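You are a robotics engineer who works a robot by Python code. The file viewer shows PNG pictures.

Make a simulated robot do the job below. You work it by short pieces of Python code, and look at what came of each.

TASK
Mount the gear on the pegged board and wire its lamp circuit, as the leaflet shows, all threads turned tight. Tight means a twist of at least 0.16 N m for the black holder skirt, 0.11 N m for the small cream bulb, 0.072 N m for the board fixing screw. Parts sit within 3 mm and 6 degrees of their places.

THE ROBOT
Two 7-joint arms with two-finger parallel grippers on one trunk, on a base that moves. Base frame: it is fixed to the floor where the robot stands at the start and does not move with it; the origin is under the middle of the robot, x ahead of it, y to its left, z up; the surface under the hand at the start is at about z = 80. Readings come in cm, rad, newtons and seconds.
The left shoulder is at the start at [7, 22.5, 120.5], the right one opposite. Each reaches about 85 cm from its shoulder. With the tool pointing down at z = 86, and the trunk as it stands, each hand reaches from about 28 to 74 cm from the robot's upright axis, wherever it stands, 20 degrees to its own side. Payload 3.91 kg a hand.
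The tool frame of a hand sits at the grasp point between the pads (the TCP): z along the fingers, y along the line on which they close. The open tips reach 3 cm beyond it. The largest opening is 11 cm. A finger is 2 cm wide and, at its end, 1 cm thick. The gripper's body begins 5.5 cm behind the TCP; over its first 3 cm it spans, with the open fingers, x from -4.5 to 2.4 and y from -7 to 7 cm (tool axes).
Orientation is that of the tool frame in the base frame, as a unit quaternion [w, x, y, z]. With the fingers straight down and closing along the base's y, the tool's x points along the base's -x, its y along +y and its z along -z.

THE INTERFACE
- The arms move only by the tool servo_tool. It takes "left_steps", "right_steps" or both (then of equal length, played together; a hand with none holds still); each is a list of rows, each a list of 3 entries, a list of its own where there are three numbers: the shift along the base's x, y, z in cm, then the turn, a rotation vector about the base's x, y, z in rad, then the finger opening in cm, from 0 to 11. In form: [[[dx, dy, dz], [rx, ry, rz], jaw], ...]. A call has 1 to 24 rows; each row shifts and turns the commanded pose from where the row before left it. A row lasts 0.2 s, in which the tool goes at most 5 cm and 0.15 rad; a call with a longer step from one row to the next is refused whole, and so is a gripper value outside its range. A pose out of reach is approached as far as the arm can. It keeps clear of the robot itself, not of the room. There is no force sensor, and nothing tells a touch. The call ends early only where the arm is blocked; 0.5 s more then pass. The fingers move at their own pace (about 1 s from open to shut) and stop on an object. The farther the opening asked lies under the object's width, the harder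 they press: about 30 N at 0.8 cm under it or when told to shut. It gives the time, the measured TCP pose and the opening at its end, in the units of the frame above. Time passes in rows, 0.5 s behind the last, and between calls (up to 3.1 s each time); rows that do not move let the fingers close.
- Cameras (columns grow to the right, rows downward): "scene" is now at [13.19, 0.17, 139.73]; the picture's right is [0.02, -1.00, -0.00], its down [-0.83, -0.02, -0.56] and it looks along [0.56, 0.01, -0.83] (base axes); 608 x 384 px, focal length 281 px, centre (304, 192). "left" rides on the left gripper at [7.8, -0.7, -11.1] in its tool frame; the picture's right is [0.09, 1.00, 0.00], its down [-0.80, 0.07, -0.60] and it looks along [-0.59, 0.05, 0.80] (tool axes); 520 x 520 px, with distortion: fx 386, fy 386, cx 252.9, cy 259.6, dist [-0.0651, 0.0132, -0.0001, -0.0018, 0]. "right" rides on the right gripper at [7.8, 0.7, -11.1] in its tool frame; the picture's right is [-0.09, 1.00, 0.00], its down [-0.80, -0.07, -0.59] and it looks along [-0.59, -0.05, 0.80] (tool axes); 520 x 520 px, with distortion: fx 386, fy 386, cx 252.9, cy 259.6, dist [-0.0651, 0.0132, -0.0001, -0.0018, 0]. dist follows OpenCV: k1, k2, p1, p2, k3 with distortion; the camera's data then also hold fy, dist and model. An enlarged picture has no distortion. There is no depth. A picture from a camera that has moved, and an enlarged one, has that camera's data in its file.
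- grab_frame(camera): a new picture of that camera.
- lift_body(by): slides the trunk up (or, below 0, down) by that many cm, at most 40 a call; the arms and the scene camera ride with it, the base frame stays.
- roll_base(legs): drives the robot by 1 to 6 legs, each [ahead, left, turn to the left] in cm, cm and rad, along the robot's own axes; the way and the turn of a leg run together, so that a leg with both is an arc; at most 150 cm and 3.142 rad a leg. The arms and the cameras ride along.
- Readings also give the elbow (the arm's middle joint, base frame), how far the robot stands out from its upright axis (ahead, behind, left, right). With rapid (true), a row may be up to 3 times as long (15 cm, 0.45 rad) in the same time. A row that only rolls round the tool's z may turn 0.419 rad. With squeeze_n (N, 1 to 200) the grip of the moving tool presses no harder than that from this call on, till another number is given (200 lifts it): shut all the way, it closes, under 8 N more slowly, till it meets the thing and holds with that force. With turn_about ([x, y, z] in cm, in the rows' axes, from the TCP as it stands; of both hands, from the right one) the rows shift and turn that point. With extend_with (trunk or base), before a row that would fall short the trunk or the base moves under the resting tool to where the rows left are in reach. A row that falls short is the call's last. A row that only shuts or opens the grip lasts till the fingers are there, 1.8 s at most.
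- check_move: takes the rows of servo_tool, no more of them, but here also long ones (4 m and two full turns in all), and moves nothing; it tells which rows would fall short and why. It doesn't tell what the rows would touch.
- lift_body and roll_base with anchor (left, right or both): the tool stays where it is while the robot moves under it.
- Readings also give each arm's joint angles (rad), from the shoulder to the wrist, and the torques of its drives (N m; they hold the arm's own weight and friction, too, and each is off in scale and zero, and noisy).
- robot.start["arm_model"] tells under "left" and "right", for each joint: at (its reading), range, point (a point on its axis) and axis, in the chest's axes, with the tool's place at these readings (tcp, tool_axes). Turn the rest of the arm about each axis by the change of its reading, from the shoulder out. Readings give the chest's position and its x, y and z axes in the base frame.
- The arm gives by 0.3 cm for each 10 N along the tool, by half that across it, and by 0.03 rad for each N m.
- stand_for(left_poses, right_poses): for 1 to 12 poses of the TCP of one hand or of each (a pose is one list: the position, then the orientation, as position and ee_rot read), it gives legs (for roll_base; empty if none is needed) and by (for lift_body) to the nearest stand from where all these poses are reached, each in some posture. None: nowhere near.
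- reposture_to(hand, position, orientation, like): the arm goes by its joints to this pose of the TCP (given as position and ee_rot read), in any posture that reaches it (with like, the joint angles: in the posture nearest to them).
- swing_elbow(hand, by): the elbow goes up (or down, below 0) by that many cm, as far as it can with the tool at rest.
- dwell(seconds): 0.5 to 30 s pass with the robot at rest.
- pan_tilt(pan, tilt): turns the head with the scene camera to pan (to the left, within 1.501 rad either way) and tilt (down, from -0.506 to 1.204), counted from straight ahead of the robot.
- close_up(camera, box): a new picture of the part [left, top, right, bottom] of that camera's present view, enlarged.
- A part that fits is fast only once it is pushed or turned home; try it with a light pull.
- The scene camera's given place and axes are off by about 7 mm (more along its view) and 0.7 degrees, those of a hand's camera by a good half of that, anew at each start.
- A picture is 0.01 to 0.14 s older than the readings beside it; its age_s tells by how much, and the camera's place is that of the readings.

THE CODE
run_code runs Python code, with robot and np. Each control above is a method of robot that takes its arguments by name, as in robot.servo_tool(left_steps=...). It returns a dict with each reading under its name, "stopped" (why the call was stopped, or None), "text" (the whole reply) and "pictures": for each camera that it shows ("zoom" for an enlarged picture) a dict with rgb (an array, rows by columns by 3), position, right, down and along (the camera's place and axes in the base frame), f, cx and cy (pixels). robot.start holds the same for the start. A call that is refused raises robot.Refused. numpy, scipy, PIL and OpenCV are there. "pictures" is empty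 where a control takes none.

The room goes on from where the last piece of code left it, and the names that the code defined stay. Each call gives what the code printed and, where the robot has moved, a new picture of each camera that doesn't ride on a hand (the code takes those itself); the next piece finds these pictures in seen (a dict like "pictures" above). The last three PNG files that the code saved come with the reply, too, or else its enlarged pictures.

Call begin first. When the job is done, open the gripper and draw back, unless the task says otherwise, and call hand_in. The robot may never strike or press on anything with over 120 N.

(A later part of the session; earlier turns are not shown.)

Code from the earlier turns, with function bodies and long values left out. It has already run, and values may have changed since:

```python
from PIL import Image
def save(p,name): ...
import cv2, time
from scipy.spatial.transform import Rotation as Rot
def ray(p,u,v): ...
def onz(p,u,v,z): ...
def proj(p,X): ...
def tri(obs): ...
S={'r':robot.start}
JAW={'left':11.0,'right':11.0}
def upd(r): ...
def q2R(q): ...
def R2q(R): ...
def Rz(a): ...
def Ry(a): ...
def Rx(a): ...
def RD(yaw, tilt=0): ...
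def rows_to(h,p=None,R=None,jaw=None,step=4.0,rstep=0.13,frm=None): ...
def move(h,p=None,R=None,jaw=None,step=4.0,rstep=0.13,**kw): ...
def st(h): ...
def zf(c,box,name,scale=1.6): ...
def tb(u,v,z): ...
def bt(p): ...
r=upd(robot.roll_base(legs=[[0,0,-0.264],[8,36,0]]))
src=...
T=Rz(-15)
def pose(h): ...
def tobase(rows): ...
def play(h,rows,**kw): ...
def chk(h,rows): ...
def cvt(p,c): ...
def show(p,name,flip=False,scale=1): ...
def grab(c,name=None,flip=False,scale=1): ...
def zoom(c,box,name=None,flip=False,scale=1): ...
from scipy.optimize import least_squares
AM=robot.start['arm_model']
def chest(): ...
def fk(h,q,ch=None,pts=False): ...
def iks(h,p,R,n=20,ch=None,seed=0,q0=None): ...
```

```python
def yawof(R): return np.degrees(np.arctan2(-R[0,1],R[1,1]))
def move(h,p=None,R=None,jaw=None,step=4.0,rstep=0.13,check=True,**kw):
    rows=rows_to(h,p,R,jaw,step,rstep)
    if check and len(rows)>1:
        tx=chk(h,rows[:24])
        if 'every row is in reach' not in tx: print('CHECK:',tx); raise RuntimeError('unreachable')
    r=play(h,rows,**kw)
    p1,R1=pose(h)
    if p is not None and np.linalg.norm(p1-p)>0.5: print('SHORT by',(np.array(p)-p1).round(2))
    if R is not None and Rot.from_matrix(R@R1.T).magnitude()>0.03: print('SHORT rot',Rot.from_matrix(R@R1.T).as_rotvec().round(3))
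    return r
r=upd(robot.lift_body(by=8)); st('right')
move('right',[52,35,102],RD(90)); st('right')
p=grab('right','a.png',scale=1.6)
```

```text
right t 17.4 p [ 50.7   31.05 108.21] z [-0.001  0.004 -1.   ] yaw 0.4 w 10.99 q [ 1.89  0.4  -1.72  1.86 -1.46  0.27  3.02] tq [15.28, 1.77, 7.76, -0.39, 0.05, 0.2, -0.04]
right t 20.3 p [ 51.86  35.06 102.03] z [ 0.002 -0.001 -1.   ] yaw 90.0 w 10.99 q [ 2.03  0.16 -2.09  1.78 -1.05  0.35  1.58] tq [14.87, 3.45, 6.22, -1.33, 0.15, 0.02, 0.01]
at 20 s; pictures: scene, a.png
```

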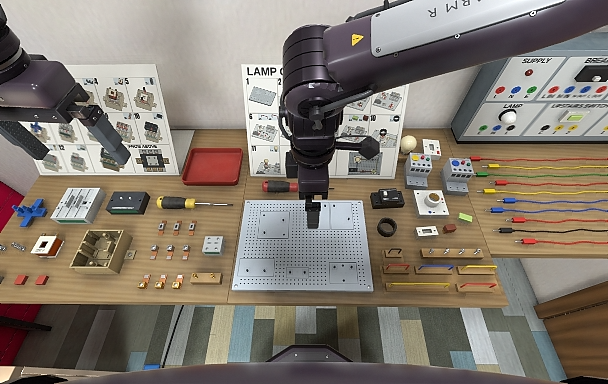

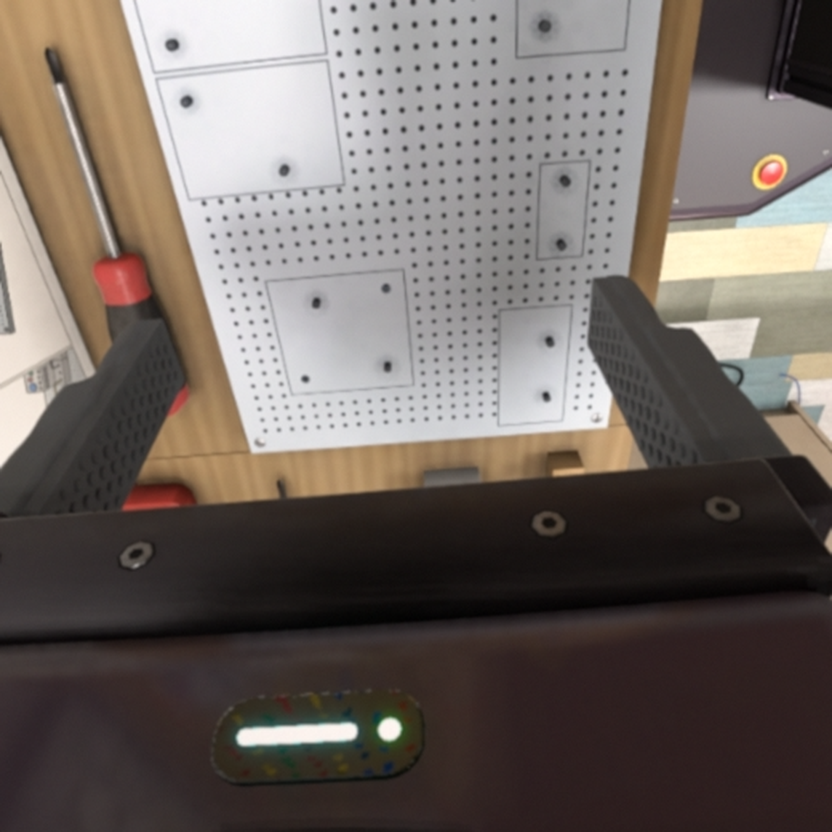

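```python
CAL=[]
for pos,yaw,tilt in [([52,28,100],90,0),([52,30,92],90,0),([50,35,96],60,-15),([48,34,95],30,0),([54,33,95],135,0),([57,37,98],180,0),([56,37,91],180,0),([54,37,96],180,-20),([53,42,95],225,0),([52,44,98],270,0),([52,42,92],270,-10),([52,37,93],200,10)]:
    try:
        move('right',pos,RD(yaw,tilt))
    except RuntimeError: continue
    upd(robot.dwell(seconds=0.5))
    st('right'); CAL.append(grab('right'))
ims=[c['rgb'][:330] for c in CAL]
while len(ims)%3: ims.append(ims[0]*0)
show(np.vstack([np.hstack(ims[i:i+3]) for i in range(0,len(ims),3)]),'a.png')
```

```text
right t 21.8 p [52.17 28.03 99.83] z [ 0.003  0.    -1.   ] yaw 89.9 w 10.99 q [ 2.04  0.34 -2.2   1.89 -1.01  0.28  1.48] tq [14.82, 0.96, 6.43, -1.35, 0.1, 0.1, -0.01]
right t 23.5 p [52.   30.04 92.07] z [ 0.003  0.    -1.   ] yaw 89.9 w 10.99 q [ 1.86  0.23 -2.26  1.77 -0.92  0.16  1.49] tq [16.12, 1.87, 5.86, -0.07, 0.13, 0.04, -0.04]
right t 25.6 p [49.91 35.09 96.17] z [-0.135 -0.224 -0.965] yaw 60.1 w 10.99 q [ 1.84 -0.05 -2.12  1.53 -1.26  0.42  2.02] tq [15.9, 3.08, 5.85, -0.66, -0.31, 0.11, -0.07]
right t 27.4 p [48.02 33.86 95.18] z [-0.001 -0.003 -1.   ] yaw 29.9 w 10.99 q [ 1.76  0.25 -2.    1.85 -1.16  0.07  2.62] tq [15.37, 1.94, 7.03, 0.62, 0.12, 0.1, -0.07]
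right t 31.3 p [54.03 32.96 94.88] z [ 0.002 -0.001 -1.   ] yaw 134.7 w 10.99 q [ 1.92  0.13 -2.25  1.68 -0.92  0.27  0.74] tq [15.82, 1.91, 5.97, -1.0, 0.14, 0.02, 0.01]
right t 33.6 p [56.9  36.9  97.87] z [-0.008 -0.001 -1.   ] yaw 179.9 w 10.99 q [ 1.98 -0.01 -2.26  1.52 -0.89  0.44 -0.04] tq [16.47, 3.24, 5.29, -2.2, 0.18, 0.04, -0.01]
right t 34.9 p [56.13 36.96 91.2 ] z [ 0.002  0.    -1.   ] yaw 179.9 w 10.99 q [ 1.79 -0.02 -2.26  1.45 -0.9   0.29 -0.08] tq [16.99, 2.25, 5.82, -0.86, 0.13, -0.04, 0.03]
right t 36.3 p [53.95 37.15 95.94] z [ 0.344  0.001 -0.939] yaw -179.6 w 10.99 q [ 1.94  0.02 -2.2   1.82 -0.96 -0.12  0.18] tq [15.24, 2.51, 6.0, -1.28, -0.06, -0.23, 0.0]
right t 38.6 p [53.05 42.05 95.21] z [ 0.001 -0.002 -1.   ] yaw -135.2 w 10.99 q [ 1.92 -0.14 -2.23  1.51 -0.88  0.38 -0.69] tq [15.95, 3.5, 5.26, -1.75, 0.21, 0.0, -0.01]
right t 40.9 p [51.92 43.87 97.77] z [-0.005 -0.006 -1.   ] yaw -90.0 w 10.99 q [ 1.96 -0.16 -2.16  1.52 -0.93  0.42 -1.45] tq [14.97, 3.72, 5.34, -2.33, 0.17, 0.06, -0.01]
right t 42.2 p [51.98 41.99 92.12] z [ 0.004  0.175 -0.984] yaw -90.0 w 10.99 q [ 1.83  0.01 -2.23  1.62 -0.72  0.21 -1.51] tq [16.05, 1.89, 6.43, -0.78, 0.46, 0.05, 0.03]
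right t 45.0 p [52.04 37.07 92.99] z [-0.161 -0.061 -0.985] yaw -160.0 w 10.99 q [ 1.71  0.02 -2.08  1.44 -1.18  0.35 -0.51] tq [17.08, 1.11, 6.48, -0.53, 0.02, 0.18, -0.08]
at 45 s; pictures: scene, a.png
```

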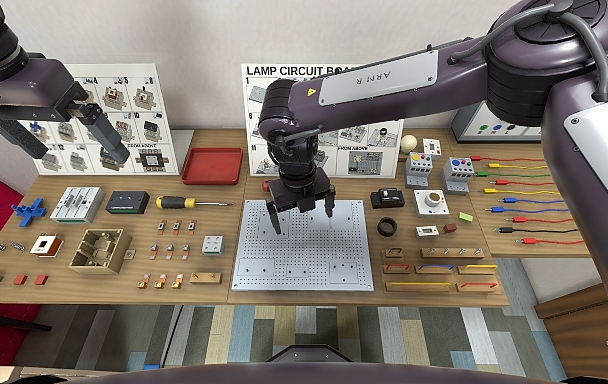

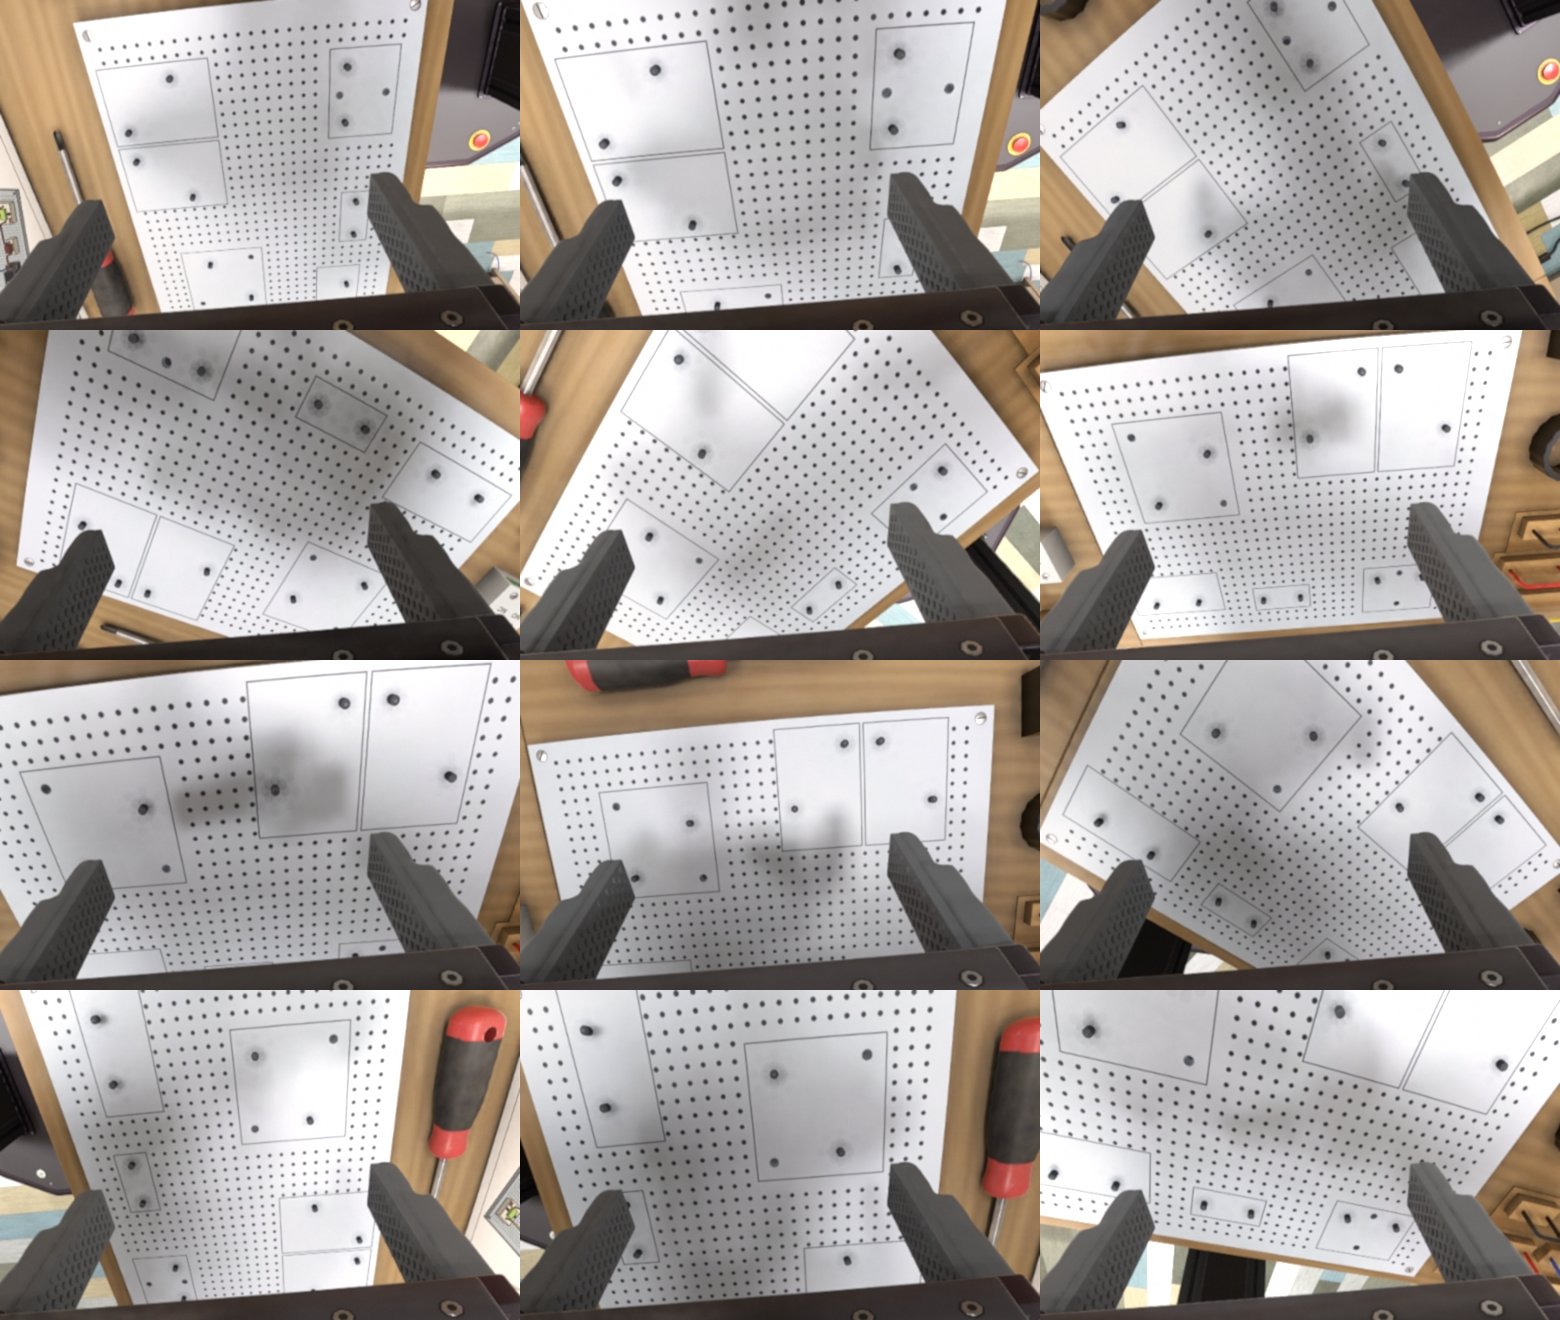

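```python
from scipy import ndimage as ndi
def ortho(p,u0,u1,v0,v1,z,s=30):
    # picture: up=+u, left=+v
    us=u1-(np.arange(int(round((u1-u0)*s)))+.5)/s; vs=v1-(np.arange(int(round((v1-v0)*s)))+.5)/s
    U,V=np.meshgrid(us,vs,indexing='ij')
    uv=proj(p,np.stack([U.ravel(),V.ravel(),np.full(U.size,z)],1)).reshape(U.shape+(2,)).astype('float32')
    return cv2.remap(p['rgb'],uv[...,0]-PXO,uv[...,1]-PXO,cv2.INTER_CUBIC)
PXO=0.0
def onzs(p,uv,z):
    uv=np.array(uv,float).reshape(-1,2)
    K=np.array([[p['f'],0,p['cx']],[0,p.get('fy',p['f']),p['cy']],[0,0,1.]])
    d=np.array(p['dist'],float) if p.get('dist') is not None else np.zeros(5)
    xy=cv2.undistortPoints(uv.reshape(-1,1,2),K,d).reshape(-1,2)
    D=p['along']+xy[:,:1]*p['right']+xy[:,1:]*p['down']
    return p['position']+D*((z-p['position'][2])/D[:,2:])
def dots(p,k=9,amin=3,amax=45):
    g=cv2.cvtColor(p['rgb'],cv2.COLOR_RGB2GRAY).astype('float32')
    bg=cv2.morphologyEx(cv2.GaussianBlur(g,(0,0),0.7),cv2.MORPH_CLOSE,cv2.getStructuringElement(cv2.MORPH_ELLIPSE,(k,k)))
    d=(bg-g)/np.maximum(bg,30)
    rgb=cv2.GaussianBlur(p['rgb'].astype('float32'),(0,0),3); sat=(rgb.max(2)-rgb.min(2))/rgb.max(2).clip(1)
    lab,n=ndi.label((d>0.2)&(bg>75)&(sat<0.16)); out=[]
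    for i,sl in enumerate(ndi.find_objects(lab)):
        m=lab[sl]==i+1; a=m.sum(); hh,ww=m.shape
        if a<amin or a>amax or max(hh,ww)>2.2*min(hh,ww) or a<0.55*hh*ww: continue
        y0,x0=sl[0].start-1,sl[1].start-1
        if y0<1 or x0<1 or sl[0].stop>g.shape[0]-2 or sl[1].stop>g.shape[1]-2: continue
        w=(d[y0:sl[0].stop+1,x0:sl[1].stop+1]-0.06).clip(0); yy,xx=np.mgrid[:w.shape[0],:w.shape[1]]
        out.append([x0+(w*xx).sum()/w.sum(),y0+(w*yy).sum()/w.sum()])
    return np.array(out).reshape(-1,2)
for c in CAL: c['dots']=dots(c); print(len(c['dots']),end=' ')
ims=[ortho(CAL[i],37,68,18,57,81.2,20) for i in (0,5,9,3)]
show(np.vstack([np.hstack(ims[:2]),np.hstack(ims[2:])]),'a.png')
```

```text
434 327 386 408 450 463 330 337 439 425 316 372
at 45 s; pictures: a.png
```

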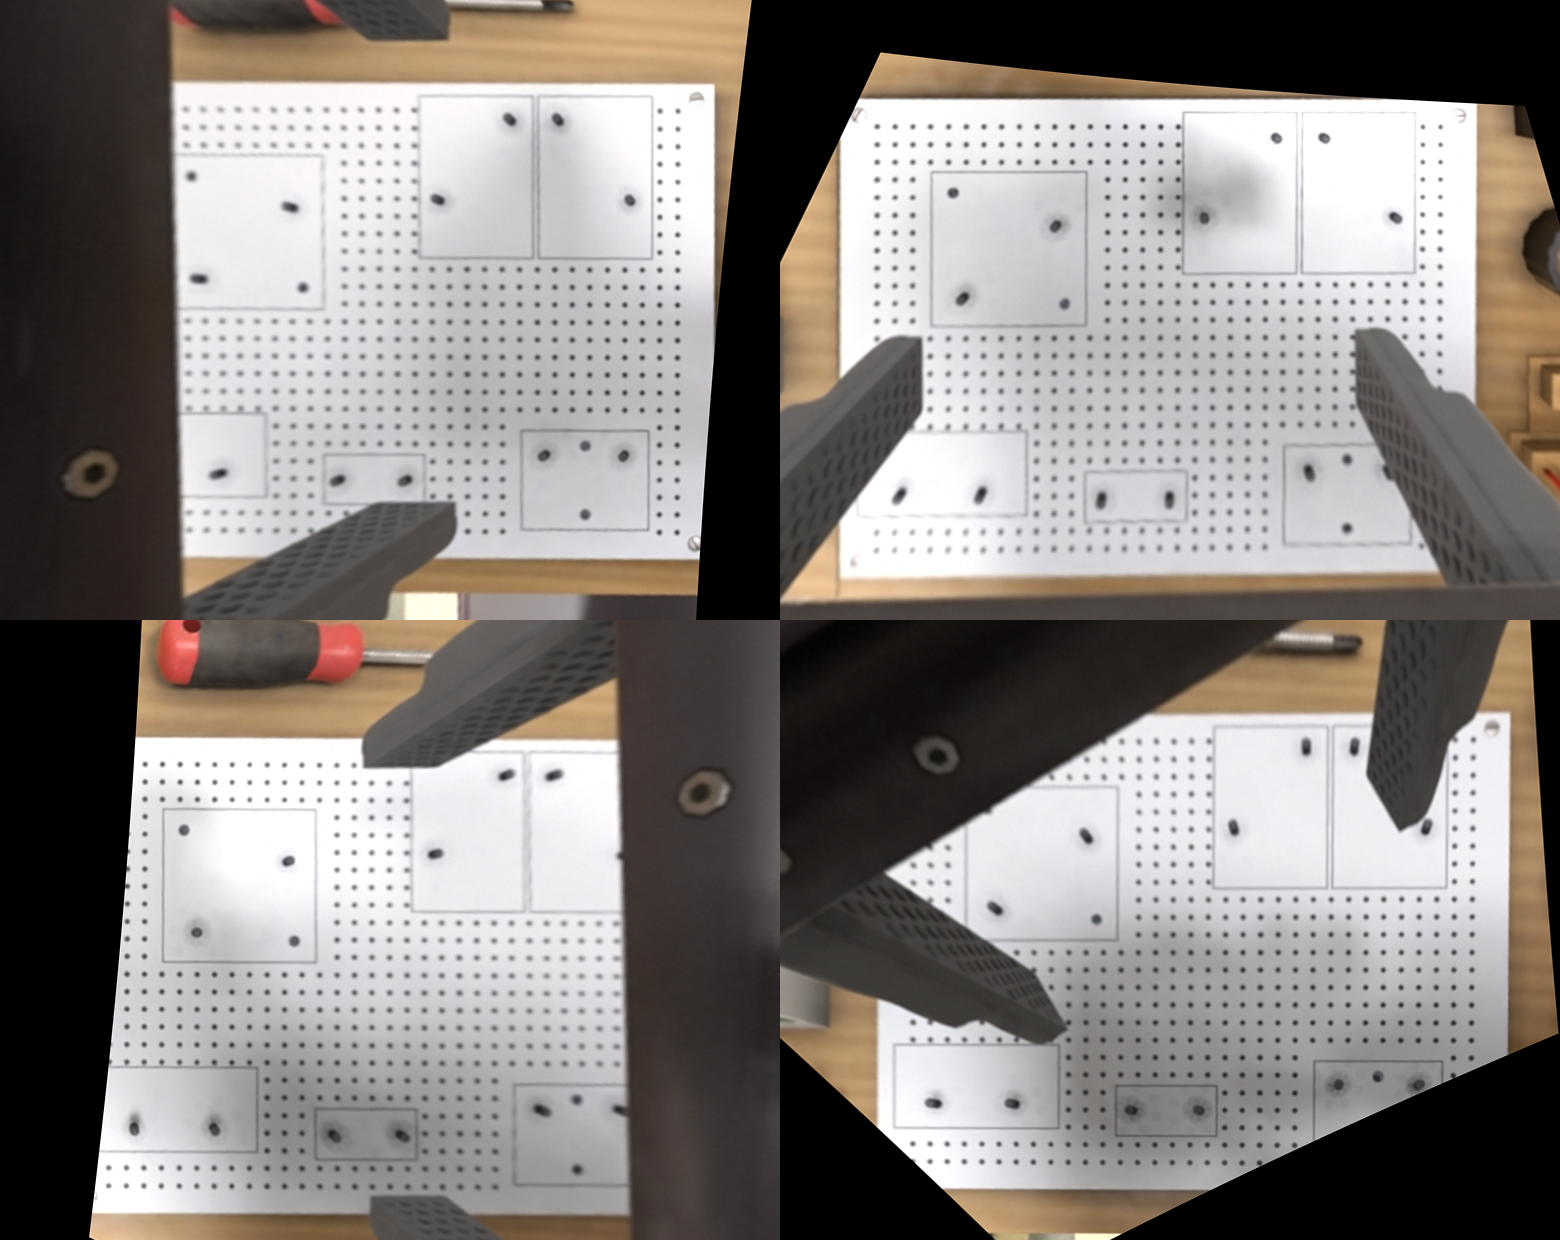

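```python
OUT=dict(lamp=(-11.4,-3.6,0.6,8.3),blue=(1.2,6.9,3.3,11.3),yel=(7.2,12.9,3.3,11.3),brk=(-15.1,-6.6,-8.9,-4.6),fuse=(-3.7,1.4,-9.1,-6.6),sw=(6.2,12.6,-10.3,-5.3))
def valid(i,j):
    ok=(np.abs(i)<=16)&(np.abs(j)<=12)
    for x0,x1,y0,y1 in OUT.values(): ok&=~((i*.88>x0)&(i*.88<x1)&(j*.88>y0)&(j*.88<y1))
    return ok
# board: centre cu,cv,cz, angles, pitch ; X right(-v), Y up(+u)
def bpts(B,i,j):
    Rb=Rot.from_rotvec(B[3:6]).as_matrix()
    return np.stack([j*B[6],-i*B[6],0*i],1)@Rb.T+B[:3]
def setcam(p,c,Rc):
    q=dict(p); q['position']=c; q['right'],q['down'],q['along']=Rc[:,0],Rc[:,1],Rc[:,2]; return q
def camR(p): return np.stack([p['right'],p['down'],p['along']],1)
def orth(M):
    U,_,V=np.linalg.svd(M); return U@V
def index_view(c,B,search=2):
    W=onzs(c,c['dots'],B[2]); Rb=Rot.from_rotvec(B[3:6]).as_matrix(); L=(W-B[:3])@Rb
    G=np.stack([-L[:,1],L[:,0]],1)/B[6]
    ctr=np.median(G,0); d=np.linalg.norm(G-ctr,axis=1); near=d<5
    ph=np.angle(np.exp(2j*np.pi*G[near]).mean(0))/2/np.pi
    H=np.eye(3); H[:2,2]=-ph
    for rad in (5,8,12,18,40,40):
        Gh=cv2.perspectiveTransform(G[None],H)[0]; I=np.round(Gh); ok=(np.abs(Gh-I).max(1)<(0.25 if rad<40 else 0.12))&(d<rad)
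        H,_=cv2.findHomography(G[ok],I[ok],0)
    best=sorted([(-valid(I[ok,0]+a,I[ok,1]+b).sum(),a,b) for a in range(-search,search+1) for b in range(-search,search+1)])
    _,a,b=best[0]; I=I+[a,b]; ok2=ok&valid(I[:,0],I[:,1])
    return I[ok2],c['dots'][ok2],(ok.sum(),best[:2])
B=np.array([51.1,38.05,81.2,0,0,0,0.88])
for c in CAL:
    c['I'],c['uv'],info=index_view(c,B); print(info)
def pnp(c,B,I=None,uv=None):
    I=c['I'] if I is None else I; uv=c['uv'] if uv is None else uv
    X=bpts(B,I[:,0],I[:,1]); R_=orth(camR(c))
    def f(x): return (proj(setcam(c,c['position']+x[:3],Rot.from_rotvec(x[3:]).as_matrix()@R_),X)-uv).ravel()
    s=least_squares(f,np.zeros(6),loss='soft_l1',f_scale=0.3)
    return c['position']+s.x[:3],Rot.from_rotvec(s.x[3:]).as_matrix()@R_,np.sqrt(np.mean(s.fun**2))
for c in CAL:
    a,b,e=pnp(c,B); tp,tR=c['tool']
    print(round(e,3),(tR.T@(c['position']-tp)).round(2),(tR.T@(a-tp)).round(2))
```

```text
(np.int64(408), [(np.int64(-407), -1, -1), (np.int64(-385), -2, -1)])
(np.int64(318), [(np.int64(-318), -1, -1), (np.int64(-304), -2, -1)])
(np.int64(357), [(np.int64(-356), -2, -1), (np.int64(-332), -2, -2)])
(np.int64(395), [(np.int64(-392), -2, 0), (np.int64(-362), -1, 0)])
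(np.int64(420), [(np.int64(-419), 0, -1), (np.int64(-401), -1, -1)])
(np.int64(435), [(np.int64(-434), 0, 0), (np.int64(-414), 1, 0)])
(np.int64(324), [(np.int64(-324), 0, 0), (np.int64(-307), -1, 0)])
(np.int64(331), [(np.int64(-331), 0, 0), (np.int64(-315), 0, -1)])
(np.int64(401), [(np.int64(-401), 0, 1), (np.int64(-383), 1, 1)])
(np.int64(409), [(np.int64(-408), -1, 1), (np.int64(-398), -2, 1)])
(np.int64(310), [(np.int64(-310), -1, 1), (np.int64(-301), 0, 1)])
(np.int64(356), [(np.int64(-356), 0, 0), (np.int64(-337), -1, 0)])
0.124 [  7.73   0.75 -11.22] [  6.98   1.07 -11.31]
0.15 [  7.72   0.56 -11.23] [  7.01   0.99 -11.29]
0.141 [  7.8    0.66 -10.94] [  7.03   1.45 -11.31]
0.142 [  7.73   0.69 -10.96] [  7.32   1.81 -11.06]
0.121 [  7.8    0.56 -11.02] [  7.24   0.45 -11.15]
0.103 [  7.81   0.61 -11.29] [  7.91   0.15 -11.33]
0.124 [  7.92   0.49 -10.95] [  7.84   0.19 -11.06]
0.131 [  7.9    0.51 -11.03] [  7.77   0.37 -11.12]
0.131 [  7.84   0.7  -10.89] [  8.37   0.68 -11.04]
0.132 [  7.96   0.76 -11.07] [  8.68   1.22 -11.19]
0.124 [  7.77   0.82 -11.02] [  8.5    1.27 -10.99]
0.121 [  7.8    0.7  -11.08] [  8.16   0.43 -11.19]
at 45 s; pictures: none, as the robot has not moved
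```

```python
# nominal mount from readings
def nominal(C):
    return np.mean([c['tool'][1].T@(c['position']-c['tool'][0]) for c in C],0), orth(np.mean([c['tool'][1].T@camR(c) for c in C],0))
NOM={'right':nominal(CAL)}; print(NOM)
def solve_he(C,B0,nom,fixB=False,src='both'):
    PN=[pnp(c,B0) for c in C]; Rb0=Rot.from_rotvec(B0[3:6]).as_matrix()
    loc=[(Rb0.T@(a-B0[:3])/B0[6],Rb0.T@b) for a,b,e in PN]
    def f(x,det=False):
        Bx=B0 if fixB else x[6:]; Rb=Rot.from_rotvec(Bx[3:6]).as_matrix()
        mt=nom[0]+x[:3]; mR=nom[1]@Rot.from_rotvec(x[3:6]).as_matrix(); out=[]
        for c,(a,b) in zip(C,loc):
            cp=Bx[:3]+Rb@a*Bx[6]; cR=Rb@b
            tR=cR@mR.T; tp=cp-tR@mt
            t1,R1=c['tool']; R2=orth(camR(c))@nom[1].T; t2=c['position']-R2@nom[0]
            out.append(np.r_[(t1-tp)/0.07,Rot.from_matrix(R1@tR.T).as_rotvec()/0.003,(t2-tp)/0.07,Rot.from_matrix(R2@tR.T).as_rotvec()/0.003])
        out=np.array(out)
        return out if det else out.ravel()
    s=least_squares(f,np.r_[np.zeros(6),[] if fixB else B0])
    return s,f(s.x,True)*np.array([.07]*3+[.003]*3+[.07]*3+[.003]*3)
np.set_printoptions(suppress=True,precision=3,linewidth=170)
s,res=solve_he(CAL,B,NOM['right']); print(s.x); print(res); print(res.std(0)); print(np.sqrt(np.diag(np.linalg.inv(s.jac.T@s.jac))))
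```

```text
{'right': (array([  7.81425284,   0.65054386, -11.05855923]), array([[-8.75400216e-02, -8.01338885e-01, -5.91770848e-01],
       [ 9.96161003e-01, -7.04243475e-02, -5.19967953e-02],
       [-8.02189656e-06, -5.94050842e-01,  8.04427496e-01]]))}
[-0.106  0.567 -0.331 -0.002  0.007  0.012 51.059 37.26  81.582  0.    -0.001 -0.01   0.875]
[[ 0.083 -0.034 -0.112  0.001 -0.001  0.    -0.021  0.048  0.04   0.    -0.001  0.   ]
 [-0.02   0.004 -0.136  0.001 -0.001 -0.     0.053  0.083  0.026 -0.001  0.     0.001]
 [-0.053  0.063  0.048  0.001  0.002  0.    -0.045  0.028 -0.075 -0.     0.     0.   ]
 [-0.004 -0.062  0.102 -0.001  0.001  0.     0.06   0.015  0.016 -0.     0.001 -0.001]
 [ 0.02  -0.056  0.01   0.001 -0.002 -0.001  0.036 -0.013 -0.031 -0.001  0.001 -0.   ]
 [-0.055 -0.16  -0.142 -0.002  0.001 -0.001 -0.056 -0.121  0.088 -0.     0.001  0.002]
 [ 0.019 -0.118  0.062  0.001 -0.001  0.     0.12   0.04  -0.038  0.001 -0.     0.   ]
 [-0.048 -0.008  0.02   0.     0.001  0.002  0.056  0.13   0.015 -0.    -0.     0.001]
 [-0.033  0.084  0.1    0.001 -0.003  0.001 -0.021  0.061 -0.045 -0.    -0.    -0.   ]
 [-0.09  -0.061 -0.008  0.     0.002  0.     0.033  0.092  0.003  0.001  0.    -0.001]
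 [-0.092  0.002  0.022 -0.002 -0.    -0.002  0.096 -0.023 -0.034 -0.001 -0.001  0.   ]
 [-0.009  0.005  0.015 -0.002 -0.001  0.    -0.028  0.     0.054  0.     0.001 -0.002]]
[0.048 0.066 0.081 0.001 0.001 0.001 0.054 0.062 0.045 0.001 0.001 0.001]
[0.057 0.047 0.122 0.001 0.002 0.003 0.018 0.018 0.114 0.001 0.001 0.004 0.004]
at 45 s; pictures: none, as the robot has not moved
```

```python
def solve2(C,B0,nom,fixB=False):
    PN=[pnp(c,B0) for c in C]; Rb0=Rot.from_rotvec(B0[3:6]).as_matrix()
    loc=[(Rb0.T@(a-B0[:3])/B0[6],Rb0.T@b) for a,b,e in PN]
    def mk(x): return B0 if fixB else np.r_[x[6:9],0,0,x[9],0.875]
    def f(x):
        Bx=mk(x); Rb=Rot.from_rotvec(Bx[3:6]).as_matrix()
        mt=nom[0]+x[:3]; mR=nom[1]@Rot.from_rotvec(x[3:6]).as_matrix(); out=[]
        for c,(a,b) in zip(C,loc):
            cp=Bx[:3]+Rb@a*Bx[6]; cR=Rb@b
            tR=cR@mR.T; tp=cp-tR@mt
            t1,R1=c['tool']; R2=orth(camR(c))@nom[1].T; t2=c['position']-R2@nom[0]
            out.append(np.r_[(t1-tp)/0.065,Rot.from_matrix(R1@tR.T).as_rotvec()/0.0013,(t2-tp)/0.055,Rot.from_matrix(R2@tR.T).as_rotvec()/0.0008])
        return np.array(out).ravel()
    s=least_squares(f,np.r_[np.zeros(6),[] if fixB else np.r_[B0[:3],B0[5]]])
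    print('x',s.x,'sd',np.sqrt(np.diag(np.linalg.inv(s.jac.T@s.jac))),'rms',np.sqrt(np.mean(s.fun**2)))
    return (nom[0]+s.x[:3],nom[1]@Rot.from_rotvec(s.x[3:6]).as_matrix()),mk(s.x)
MNT={}
MNT['right'],B=solve2(CAL,s.x[6:],NOM['right']); print(MNT,B)
def corr(p):
    c=p['cam']
    if c not in MNT: return p
    nom=NOM[c]; t1,R1=p['tool']; R2=orth(camR(p))@nom[1].T; t2=p['position']-R2@nom[0]
    tp=0.45*t1+0.55*t2; tR=orth(0.3*R1+0.7*R2)
    q=setcam(p,tp+tR@MNT[c][0],tR@MNT[c][1]); q['tp'],q['tR']=tp,tR; q['raw']=(p['position'],camR(p)); return q
def match(p,B,tol=0.3):
    W=onzs(p,p['dots'],B[2]); Rb=Rot.from_rotvec(B[3:6]).as_matrix(); L=(W-B[:3])@Rb
    G=np.stack([-L[:,1],L[:,0]],1)/B[6]; I=np.round(G)
    ok=(np.abs(G-I).max(1)<tol)&valid(I[:,0],I[:,1]); return I[ok],p['dots'][ok]
p=corr(grab('right')); p['dots']=dots(p); I,uv=match(p,B); a,b,e=pnp(p,B,I,uv); print(len(I),e,a-p['position'])
p2=setcam(p,a,b)
for box in ([150,50,350,250],[200,100,287,187]):
    z=zoom('right',box); print({k:v for k,v in z.items() if k in('f','cx','cy','position','age_s')}, p['raw'][0])
    z=setcam(z,a,b); sc_=z['f']/386
    z['dots']=dots(z,k=int(7*sc_)|1,amin=3*sc_**2,amax=45*sc_**2); I,uv=match(z,B)
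    d=uv-proj(z,bpts(B,I[:,0],I[:,1])); print(len(I),d.mean(0),d.std(0))
show(z,'a.png')
```

```text
x [-0.096  0.571 -0.354 -0.002  0.007  0.013 51.056 37.265 81.595 -0.01 ] sd [0.014 0.021 0.089 0.    0.001 0.001 0.013 0.013 0.09  0.001] rms 1.0024197550254708
{'right': (array([  7.719,   1.222, -11.413]), array([[-0.094, -0.799, -0.594],
       [ 0.996, -0.083, -0.045],
       [-0.013, -0.596,  0.803]]))} [51.056 37.265 81.595  0.     0.    -0.01   0.875]
357 0.12546664759606582 [ 0.011  0.004 -0.032]
{'position': array([ 61.279,  39.713, 102.57 ]), 'f': 979.2, 'cx': 266.6, 'cy': 544.2, 'age_s': 0.045} [ 61.279  39.713 102.57 ]
178 [0.643 0.719] [0.22  0.192]
{'position': array([ 61.279,  39.713, 102.57 ]), 'f': 2263.0, 'cx': 314.8, 'cy': 946.7, 'age_s': 0.045} [ 61.279  39.713 102.57 ]
37 [2.155 2.269] [0.525 0.54 ]
at 45 s; pictures: a.png
```

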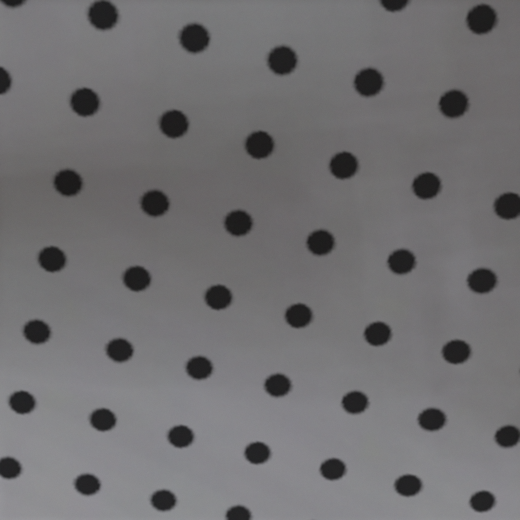

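```python
_cvt=cvt
def cvt(p,c):
    p=_cvt(p,c); p['cx']-=0.5; p['cy']-=0.5; return p
for c in CAL: c['cx']-=0.5; c['cy']-=0.5
MNT['right'],B=solve2(CAL,B,NOM['right'])
def look(c,name=None,usepnp=True,scale=1.6,verbose=True,nmin=40):
    p=corr(grab(c)); p['pnp']=False
    if usepnp and c in MNT:
        p['dots']=dots(p,k=11,amax=70)
        if len(p['dots'])>nmin:
            I,uv=match(p,B)
            if len(I)>nmin:
                for it in range(2):
                    a,b,e=pnp(p,B,I,uv); q=setcam(p,a,b)
                    I,uv=match(q,B,0.12); ok=np.linalg.norm(proj(q,bpts(B,I[:,0],I[:,1]))-uv,axis=1)<0.6; I,uv=I[ok],uv[ok]
                    if len(I)<10: break
                if len(I)>nmin:
                    # PnP with the readings as a prior
                    X=bpts(B,I[:,0],I[:,1]); R_=camR(p)
                    def f(x): return np.r_[(proj(setcam(p,p['position']+x[:3],Rot.from_rotvec(x[3:]).as_matrix()@R_),X)-uv).ravel()/0.2,x[:3]/0.05,x[3:]/0.001]
                    s=least_squares(f,np.zeros(6))
                    p=setcam(p,p['position']+s.x[:3],Rot.from_rotvec(s.x[3:]).as_matrix()@R_); p['pnp']=True
                    p['tR']=camR(p)@MNT[c][1].T; p['tp']=p['position']-p['tR']@MNT[c][0]
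                    if verbose: print('pnp n',len(I),'rms',round(0.2*np.sqrt(np.mean(s.fun[:-6]**2)),2),'d',s.x)
    if name: show(p,name,scale=scale)
    if verbose and 'tp' in p: print(c,'tool',p['tp'],'yaw',round(yawof(p['tR']),2),'z',p['tR'][:,2],'w',S['r'][c+'_grip_width'])
    return p
def zbox(v,box,name=None,scale=1.6):
    z=zoom(v['cam'],box); z=setcam(z,v['position'],camR(v))
    for k in('tp','tR'):
        if k in v: z[k]=v[k]
    if name: show(z,name,scale=scale)
    return z
def zat(v,X,size,name=None,scale=1.6):
    u,w=proj(v,X); d=(np.array(X)-v['position'])@v['along']; hh=max(size/2*v['f']/d,22)
    H,W=v['rgb'].shape[:2]
    hh=min(hh,H/2-1); u=np.clip(u,hh,W-hh); w=np.clip(w,hh,H-hh)
    return zbox(v,[u-hh,w-hh,u+hh,w+hh],name,scale)
move('right',[54,12,103],RD(90)); upd(robot.dwell(seconds=0.5))
v=look('right','a.png')
move('right',[56,3,103],RD(0)); upd(robot.dwell(seconds=0.5))
v2=look('right','b.png')
```

```text
x [-0.092  0.543 -0.305 -0.001  0.007  0.012 51.055 37.265 81.559 -0.009] sd [0.014 0.021 0.09  0.    0.001 0.001 0.013 0.013 0.09  0.001] rms 0.9988185690034345
pnp n 157 rms 0.08 d [ 0.062  0.243 -0.094  0.001 -0.001 -0.   ]
right tool [ 53.945  12.233 102.945] yaw 90.25 z [ 0.003  0.002 -1.   ] w 10.99
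right tool [ 56.123   2.921 103.005] yaw -0.31 z [-0.005  0.    -1.   ] w 10.99
at 53 s; pictures: scene, a.png, b.png
```

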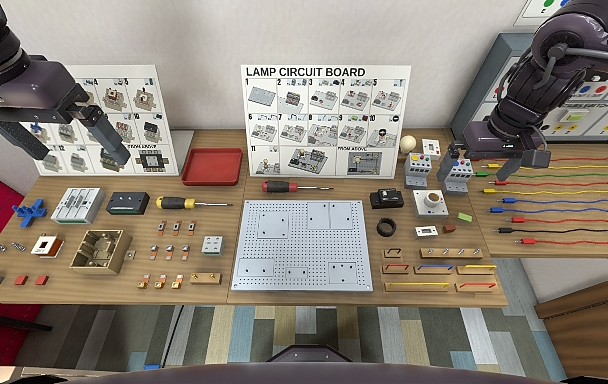

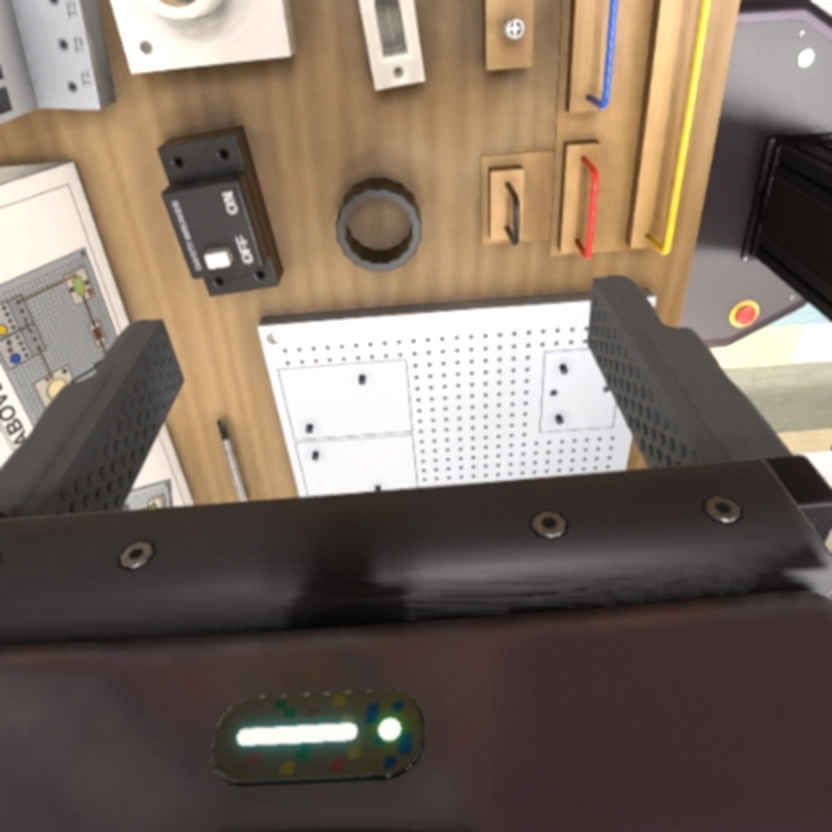

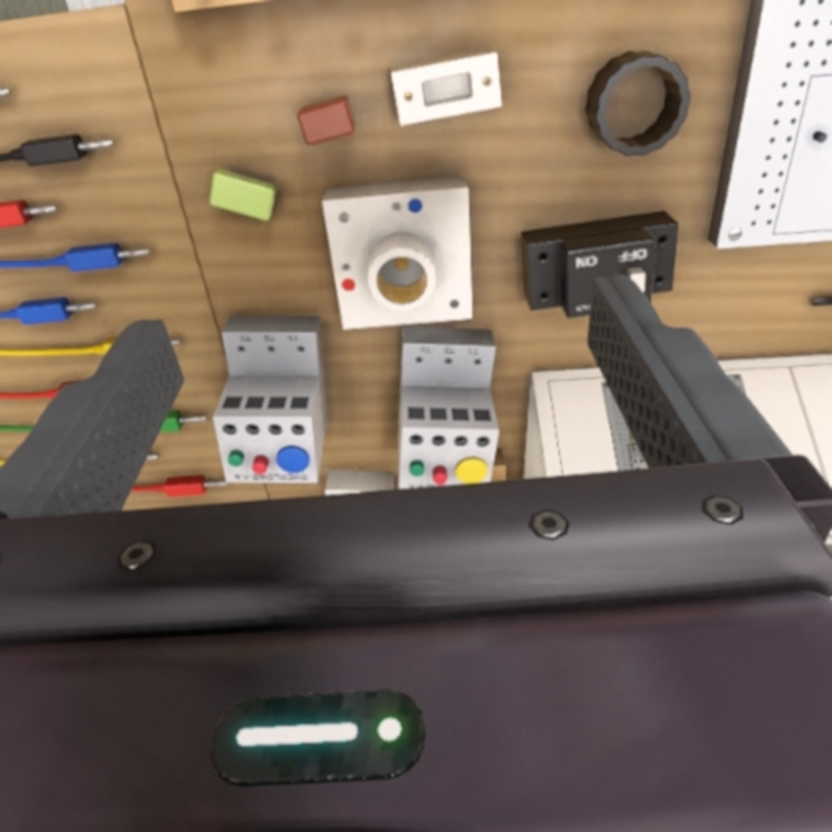

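```python
def addcal(C,c='right'):
    upd(robot.dwell(seconds=0.5)); p=grab(c); p['dots']=dots(p); I,uv=match(corr(p),B,0.4); a,b,e=pnp(corr(p),B,I,uv); q=setcam(p,a,b)
    p['I'],p['uv']=match(q,B,0.12); print(len(p['I']),round(pnp(q,B,p['I'],p['uv'])[2],3)); 
    if len(p['I'])>80: C.append(p)
for pos,yaw,tilt in [([52,12,100],90,0),([50,16,96],90,20),([52,15,97],100,30),([38,30,97],25,20),([52,50,97],270,-5),([52,52,97],270,20),([44,45,97],310,15),([52,37,95],180,-35)]:
    try:
        if abs(((yaw-yawof(pose('right')[1]))%360))>170 and abs(((yaw-yawof(pose('right')[1]))%360))<260 and yaw==270: move('right',[50,35,100],RD(150))
        move('right',pos,RD(yaw,tilt))
    except RuntimeError: continue
    st('right'); addcal(CAL)
s,res=solve_he(CAL,B,NOM['right']); print(s.x); print(res); print(res.std(0)); print(np.sqrt(np.diag(np.linalg.inv(s.jac.T@s.jac))))
```

```text
right t 56.2 p [ 51.94  12.27 100.15] z [-0.002 -0.003 -1.   ] yaw 90.0 w 10.99 q [ 1.99  0.87 -2.16  1.97 -1.23  0.14  1.04] tq [12.95, -0.91, 6.97, -0.16, 0.2, -0.07, 0.01]
135 0.075
right t 57.6 p [50.12 16.   96.1 ] z [-0.     0.347 -0.938] yaw 90.3 w 10.99 q [ 1.85  1.06 -2.17  2.02 -0.91  0.18  0.92] tq [12.72, -0.64, 7.18, 1.62, 0.81, 0.33, -0.06]
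221 0.092
right t 59.6 p [51.92 15.02 96.72] z [-0.083  0.49  -0.868] yaw 99.7 w 10.99 q [ 1.83  1.07 -2.15  1.87 -0.89  0.44  0.66] tq [12.45, -1.63, 7.55, 0.75, 0.85, 0.34, -0.03]
202 0.079
right t 63.4 p [38.   29.97 97.15] z [ 0.313  0.148 -0.938] yaw 25.3 w 10.99 q [ 1.44  0.52 -1.74  2.43 -1.46 -0.61  3.03] tq [11.37, 0.08, 5.61, 3.26, 0.12, -0.2, 0.04]
363 0.111
right t 71.9 p [52.03 49.94 96.97] z [-0.005  0.089 -0.996] yaw -89.9 w 10.99 q [ 1.86 -0.25 -2.11  1.36 -0.92  0.39 -1.46] tq [15.25, 3.47, 6.25, -1.56, 0.36, -0.04, 0.01]
303 0.13
CHECK: right hand would fall short: row 2, 3, 4 (row 2: the arm would meet the robot's body; short by 0.5 cm and 0.105 rad; no clear posture reaches the last pose from here; it does with the base 14.1 cm ahead and 14.1 to the left; it does with the tool turned by [0.506, -0.14, 0.0] rad about the base axes; with extend_with the robot looks for a place from which the rows are in reach)
right t 74.1 p [43.99 44.99 97.01] z [ 0.168 -0.194 -0.967] yaw -49.8 w 10.99 q [ 1.91 -0.34 -2.01  1.63 -1.25  0.2  -1.93] tq [12.41, 4.09, 5.5, -1.25, -0.25, 0.06, -0.03]
429 0.111
right t 81.1 p [51.88 36.97 94.74] z [ 0.57   0.002 -0.822] yaw -179.7 w 10.99 q [ 1.64  0.09 -2.01  1.9  -1.28 -0.66  0.26] tq [17.3, 0.75, 8.2, 0.97, -0.04, -0.72, -0.02]
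257 0.096
[ 0.023  0.59  -0.358 -0.001  0.005  0.015 51.044 37.255 81.366  0.    -0.    -0.012  0.884]
[[ 0.1    0.028 -0.173  0.001 -0.001  0.    -0.005  0.11  -0.021  0.001 -0.     0.   ]
 [-0.005  0.046 -0.114  0.001 -0.001 -0.     0.067  0.125  0.047 -0.001  0.     0.001]
 [-0.062  0.05   0.043  0.001  0.001  0.    -0.054  0.015 -0.08  -0.001 -0.001  0.   ]
 [ 0.005 -0.043  0.091 -0.001  0.001  0.     0.069  0.034  0.005  0.     0.    -0.001]
 [ 0.035 -0.035 -0.001  0.002 -0.002 -0.001  0.051  0.008 -0.042 -0.001  0.001 -0.   ]
 [-0.066 -0.151 -0.179 -0.002  0.001 -0.001 -0.067 -0.112  0.051 -0.     0.001  0.002]
 [ 0.019 -0.109  0.094  0.001 -0.001  0.     0.12   0.05  -0.006  0.001  0.     0.   ]
 [-0.013 -0.014  0.018  0.001 -0.     0.002  0.09   0.124  0.013  0.001 -0.001  0.001]
 [-0.018  0.065  0.09   0.    -0.003  0.001 -0.005  0.043 -0.054 -0.001 -0.    -0.   ]
 [-0.102 -0.083 -0.043 -0.     0.001  0.001  0.021  0.07  -0.032  0.    -0.001 -0.   ]
 [-0.091  0.009  0.053 -0.002 -0.    -0.002  0.097 -0.016 -0.004 -0.001 -0.     0.   ]
 [ 0.024  0.018  0.02  -0.003 -0.001  0.     0.006  0.013  0.058 -0.001  0.001 -0.002]
 [-0.01  -0.07   0.027  0.001 -0.    -0.001 -0.05  -0.025 -0.042  0.001 -0.     0.001]
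 [ 0.102  0.059  0.11  -0.001  0.001 -0.    -0.021 -0.001 -0.03  -0.     0.001 -0.001]
 [ 0.005 -0.039 -0.069  0.    -0.002 -0.003 -0.072 -0.062  0.041 -0.     0.     0.   ]
 [-0.026 -0.002  0.049 -0.003  0.001  0.001 -0.024  0.069  0.008 -0.     0.001 -0.001]
 [-0.062 -0.04   0.007  0.001  0.001  0.001  0.043 -0.025  0.021  0.    -0.001  0.001]
 [-0.09  -0.019 -0.024  0.001 -0.001 -0.    -0.063 -0.002  0.09  -0.    -0.    -0.   ]
 [ 0.036  0.044 -0.069  0.     0.    -0.001  0.017 -0.132  0.049 -0.001 -0.     0.001]]
[0.057 0.058 0.084 0.001 0.001 0.001 0.058 0.069 0.044 0.001 0.001 0.001]
[0.031 0.026 0.068 0.001 0.001 0.001 0.014 0.014 0.047 0.    0.    0.001 0.002]
at 82 s; pictures: scene
```

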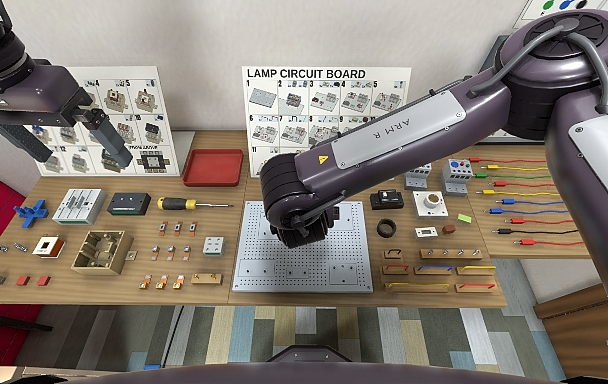

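```python
def solve2(C,B0,nom,fixB=False):
    PN=[pnp(corr(c),B0) for c in C]; Rb0=Rot.from_rotvec(B0[3:6]).as_matrix()
    loc=[(Rb0.T@(a-B0[:3])/B0[6],Rb0.T@b) for a,b,e in PN]
    def mk(x): return B0 if fixB else np.r_[x[6:9],0,0,x[9],x[10]]
    def f(x):
        Bx=mk(x); Rb=Rot.from_rotvec(Bx[3:6]).as_matrix()
        mt=nom[0]+x[:3]; mR=nom[1]@Rot.from_rotvec(x[3:6]).as_matrix(); out=[]
        for c,(a,b) in zip(C,loc):
            cp=Bx[:3]+Rb@a*Bx[6]; cR=Rb@b
            tR=cR@mR.T; tp=cp-tR@mt
            t1,R1=c['tool']; R2=orth(camR(c))@nom[1].T; t2=c['position']-R2@nom[0]
            out.append(np.r_[(t1-tp)/0.065,Rot.from_matrix(R1@tR.T).as_rotvec()/0.0013,(t2-tp)/0.055,Rot.from_matrix(R2@tR.T).as_rotvec()/0.0008])
        return np.array(out).ravel()
    s=least_squares(f,np.r_[np.zeros(6),[] if fixB else np.r_[B0[:3],B0[5],B0[6]]])
    print('x',s.x.round(4).tolist(),'sd',np.sqrt(np.diag(np.linalg.inv(s.jac.T@s.jac))),'rms',np.sqrt(np.mean(s.fun**2)))
    return (nom[0]+s.x[:3],nom[1]@Rot.from_rotvec(s.x[3:6]).as_matrix()),mk(s.x)
NOM['right']=nominal(CAL)
MNT['right'],B=solve2(CAL,B,NOM['right']); print(MNT,B.round(4).tolist())
BYAW=np.degrees(B[5]); RB=Rz(BYAW); ZB=B[2]
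def bw(X,Y,Z=0): return B[:3]+RB@np.array([Y,-X,Z],float)   # board coords (X right, Y away) -> bench
def wb(P):
    L=(np.array(P)-B[:3])@RB; return np.stack([-L[...,1],L[...,0],L[...,2]],-1)
def orthoB(p,x0,x1,y0,y1,Z=0,s=40):
    xs=x0+(np.arange(int(round((x1-x0)*s)))+.5)/s; ys=y1-(np.arange(int(round((y1-y0)*s)))+.5)/s
    X,Y=np.meshgrid(xs,ys); W=np.stack([Y.ravel(),-X.ravel(),np.full(X.size,Z)],1)@RB.T+B[:3]
    uv=proj(p,W).reshape(X.shape+(2,)).astype('float32')
    return cv2.remap(p['rgb'],uv[...,0],uv[...,1],cv2.INTER_CUBIC)
stack=[]
for c in CAL:
    a,b,e=pnp(corr(c),B); c['fit']=setcam(c,a,b); o=orthoB(c['fit'],-17,17,-13,13).astype('float32'); 
    g=o.mean(2); bg=cv2.morphologyEx(g,cv2.MORPH_CLOSE,np.ones((41,41))); n=g/np.maximum(bg,1)
    sat=(o.max(2)-o.min(2))/o.max(2).clip(1)
    msk=np.zeros((520,520),'uint8'); cv2.fillPoly(msk,[np.array([[0,0],[520,0],[520,265],[440,190],[395,160],[358,165],[358,220],[395,285],[85,305],[125,235],[108,190],[75,195],[0,285]])],255)
    m=orthoB(dict(c['fit'],rgb=msk),-17,17,-13,13)>250
    n[~m]=np.nan; stack.append(n)
import warnings; warnings.simplefilter('ignore')
MAP=np.nanmedian(np.array(stack),0); show((np.nan_to_num(MAP)*255).clip(0,255).astype('uint8'),'a.png')
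```

```text
x [0.027, 0.5727, -0.3622, -0.0013, 0.0053, 0.0145, 51.0414, 37.2596, 81.3648, -0.012, 0.8842] sd [0.026 0.014 0.057 0.    0.    0.    0.01  0.01  0.04  0.001 0.001] rms 1.002502943068067
{'right': (array([  7.844,   1.251, -11.425]), array([[-0.096, -0.799, -0.593],
       [ 0.995, -0.085, -0.046],
       [-0.013, -0.595,  0.804]]))} [51.0414, 37.2596, 81.3648, 0.0, 0.0, -0.012, 0.8842]
at 82 s; pictures: a.png
```

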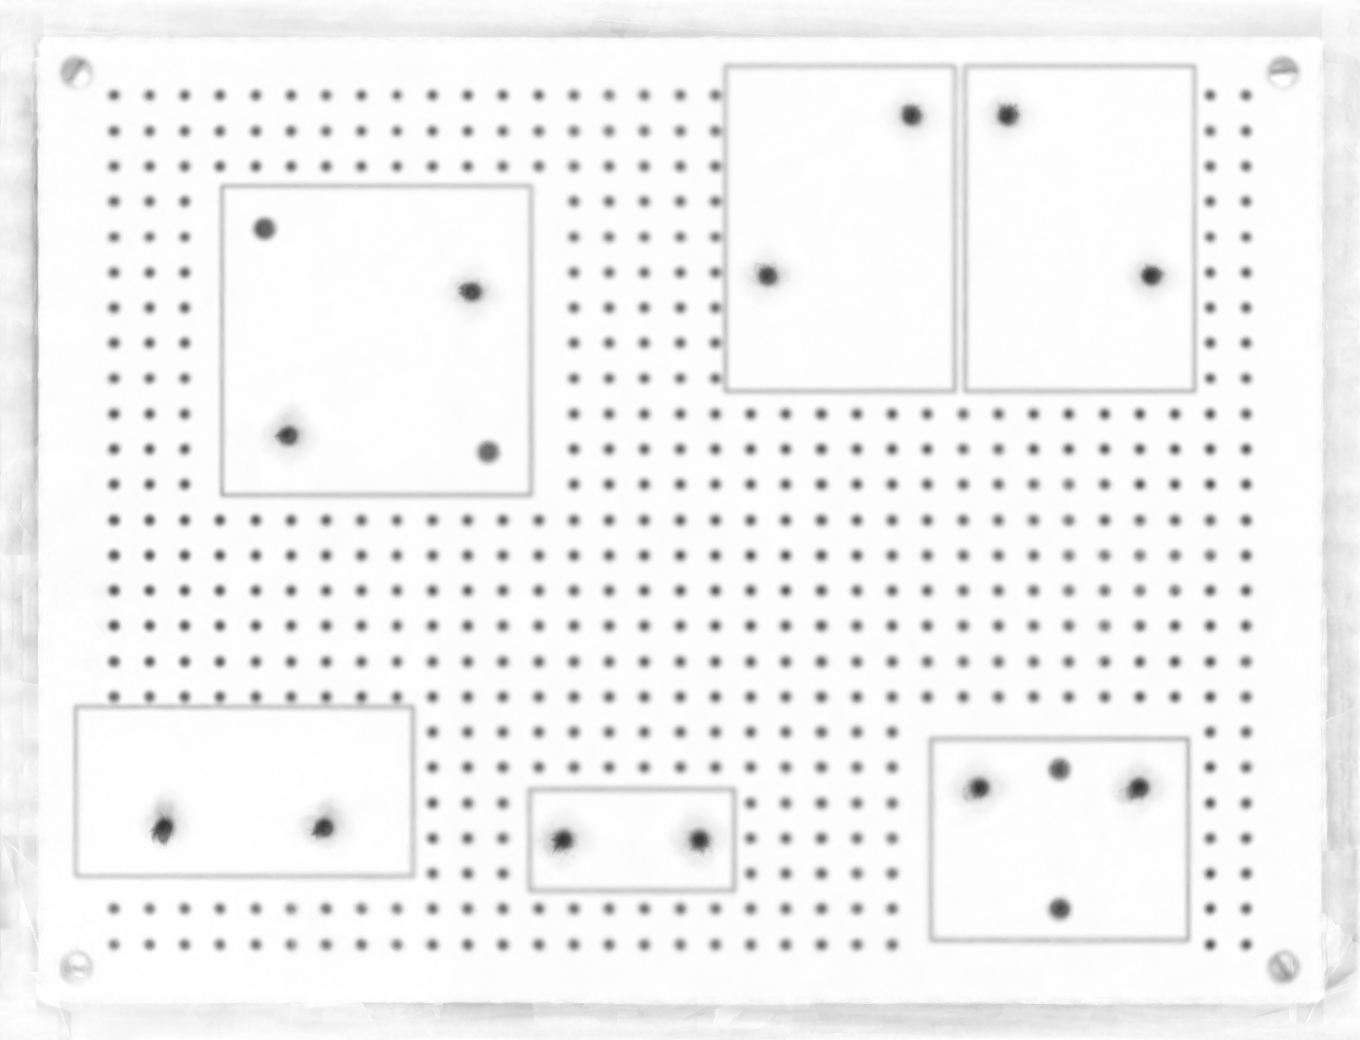

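```python
CEN=dict(lamp=(-7.6,4.5),blue=(4.0,7.3),yel=(10.0,7.3),brk=(-10.9,-6.8),fuse=(-1.2,-8.0),sw=(9.5,-8.0))
OUT=dict(lamp=(-11.45,-3.72,0.62,8.35),blue=(1.0,6.9,3.22,11.35),yel=(7.1,12.9,3.22,11.35),brk=(-15.1,-6.66,-8.91,-4.66),fuse=(-3.76,1.38,-9.26,-6.72),sw=(6.0,12.7,-10.8,-5.46))
OUT['blue']=(1.12,)+OUT['blue'][1:]
def goto(h,p=None,R=None,**kw):
    r=move(h,p,R,**kw); return r
move('right',[54,25,103],RD(110))
move('right',[66,-2,101],RD(90)); 
vA=look('right','a.png')
move('right',[64,2,101],RD(0)); 
vB=look('right','b.png')
```

```text
right tool [ 65.931  -1.84  101.017] yaw 89.97 z [-0.001  0.003 -1.   ] w 10.99
right tool [ 64.054   1.957 100.881] yaw -0.2 z [-0.    -0.005 -1.   ] w 10.99
at 89 s; pictures: scene, a.png, b.png
```

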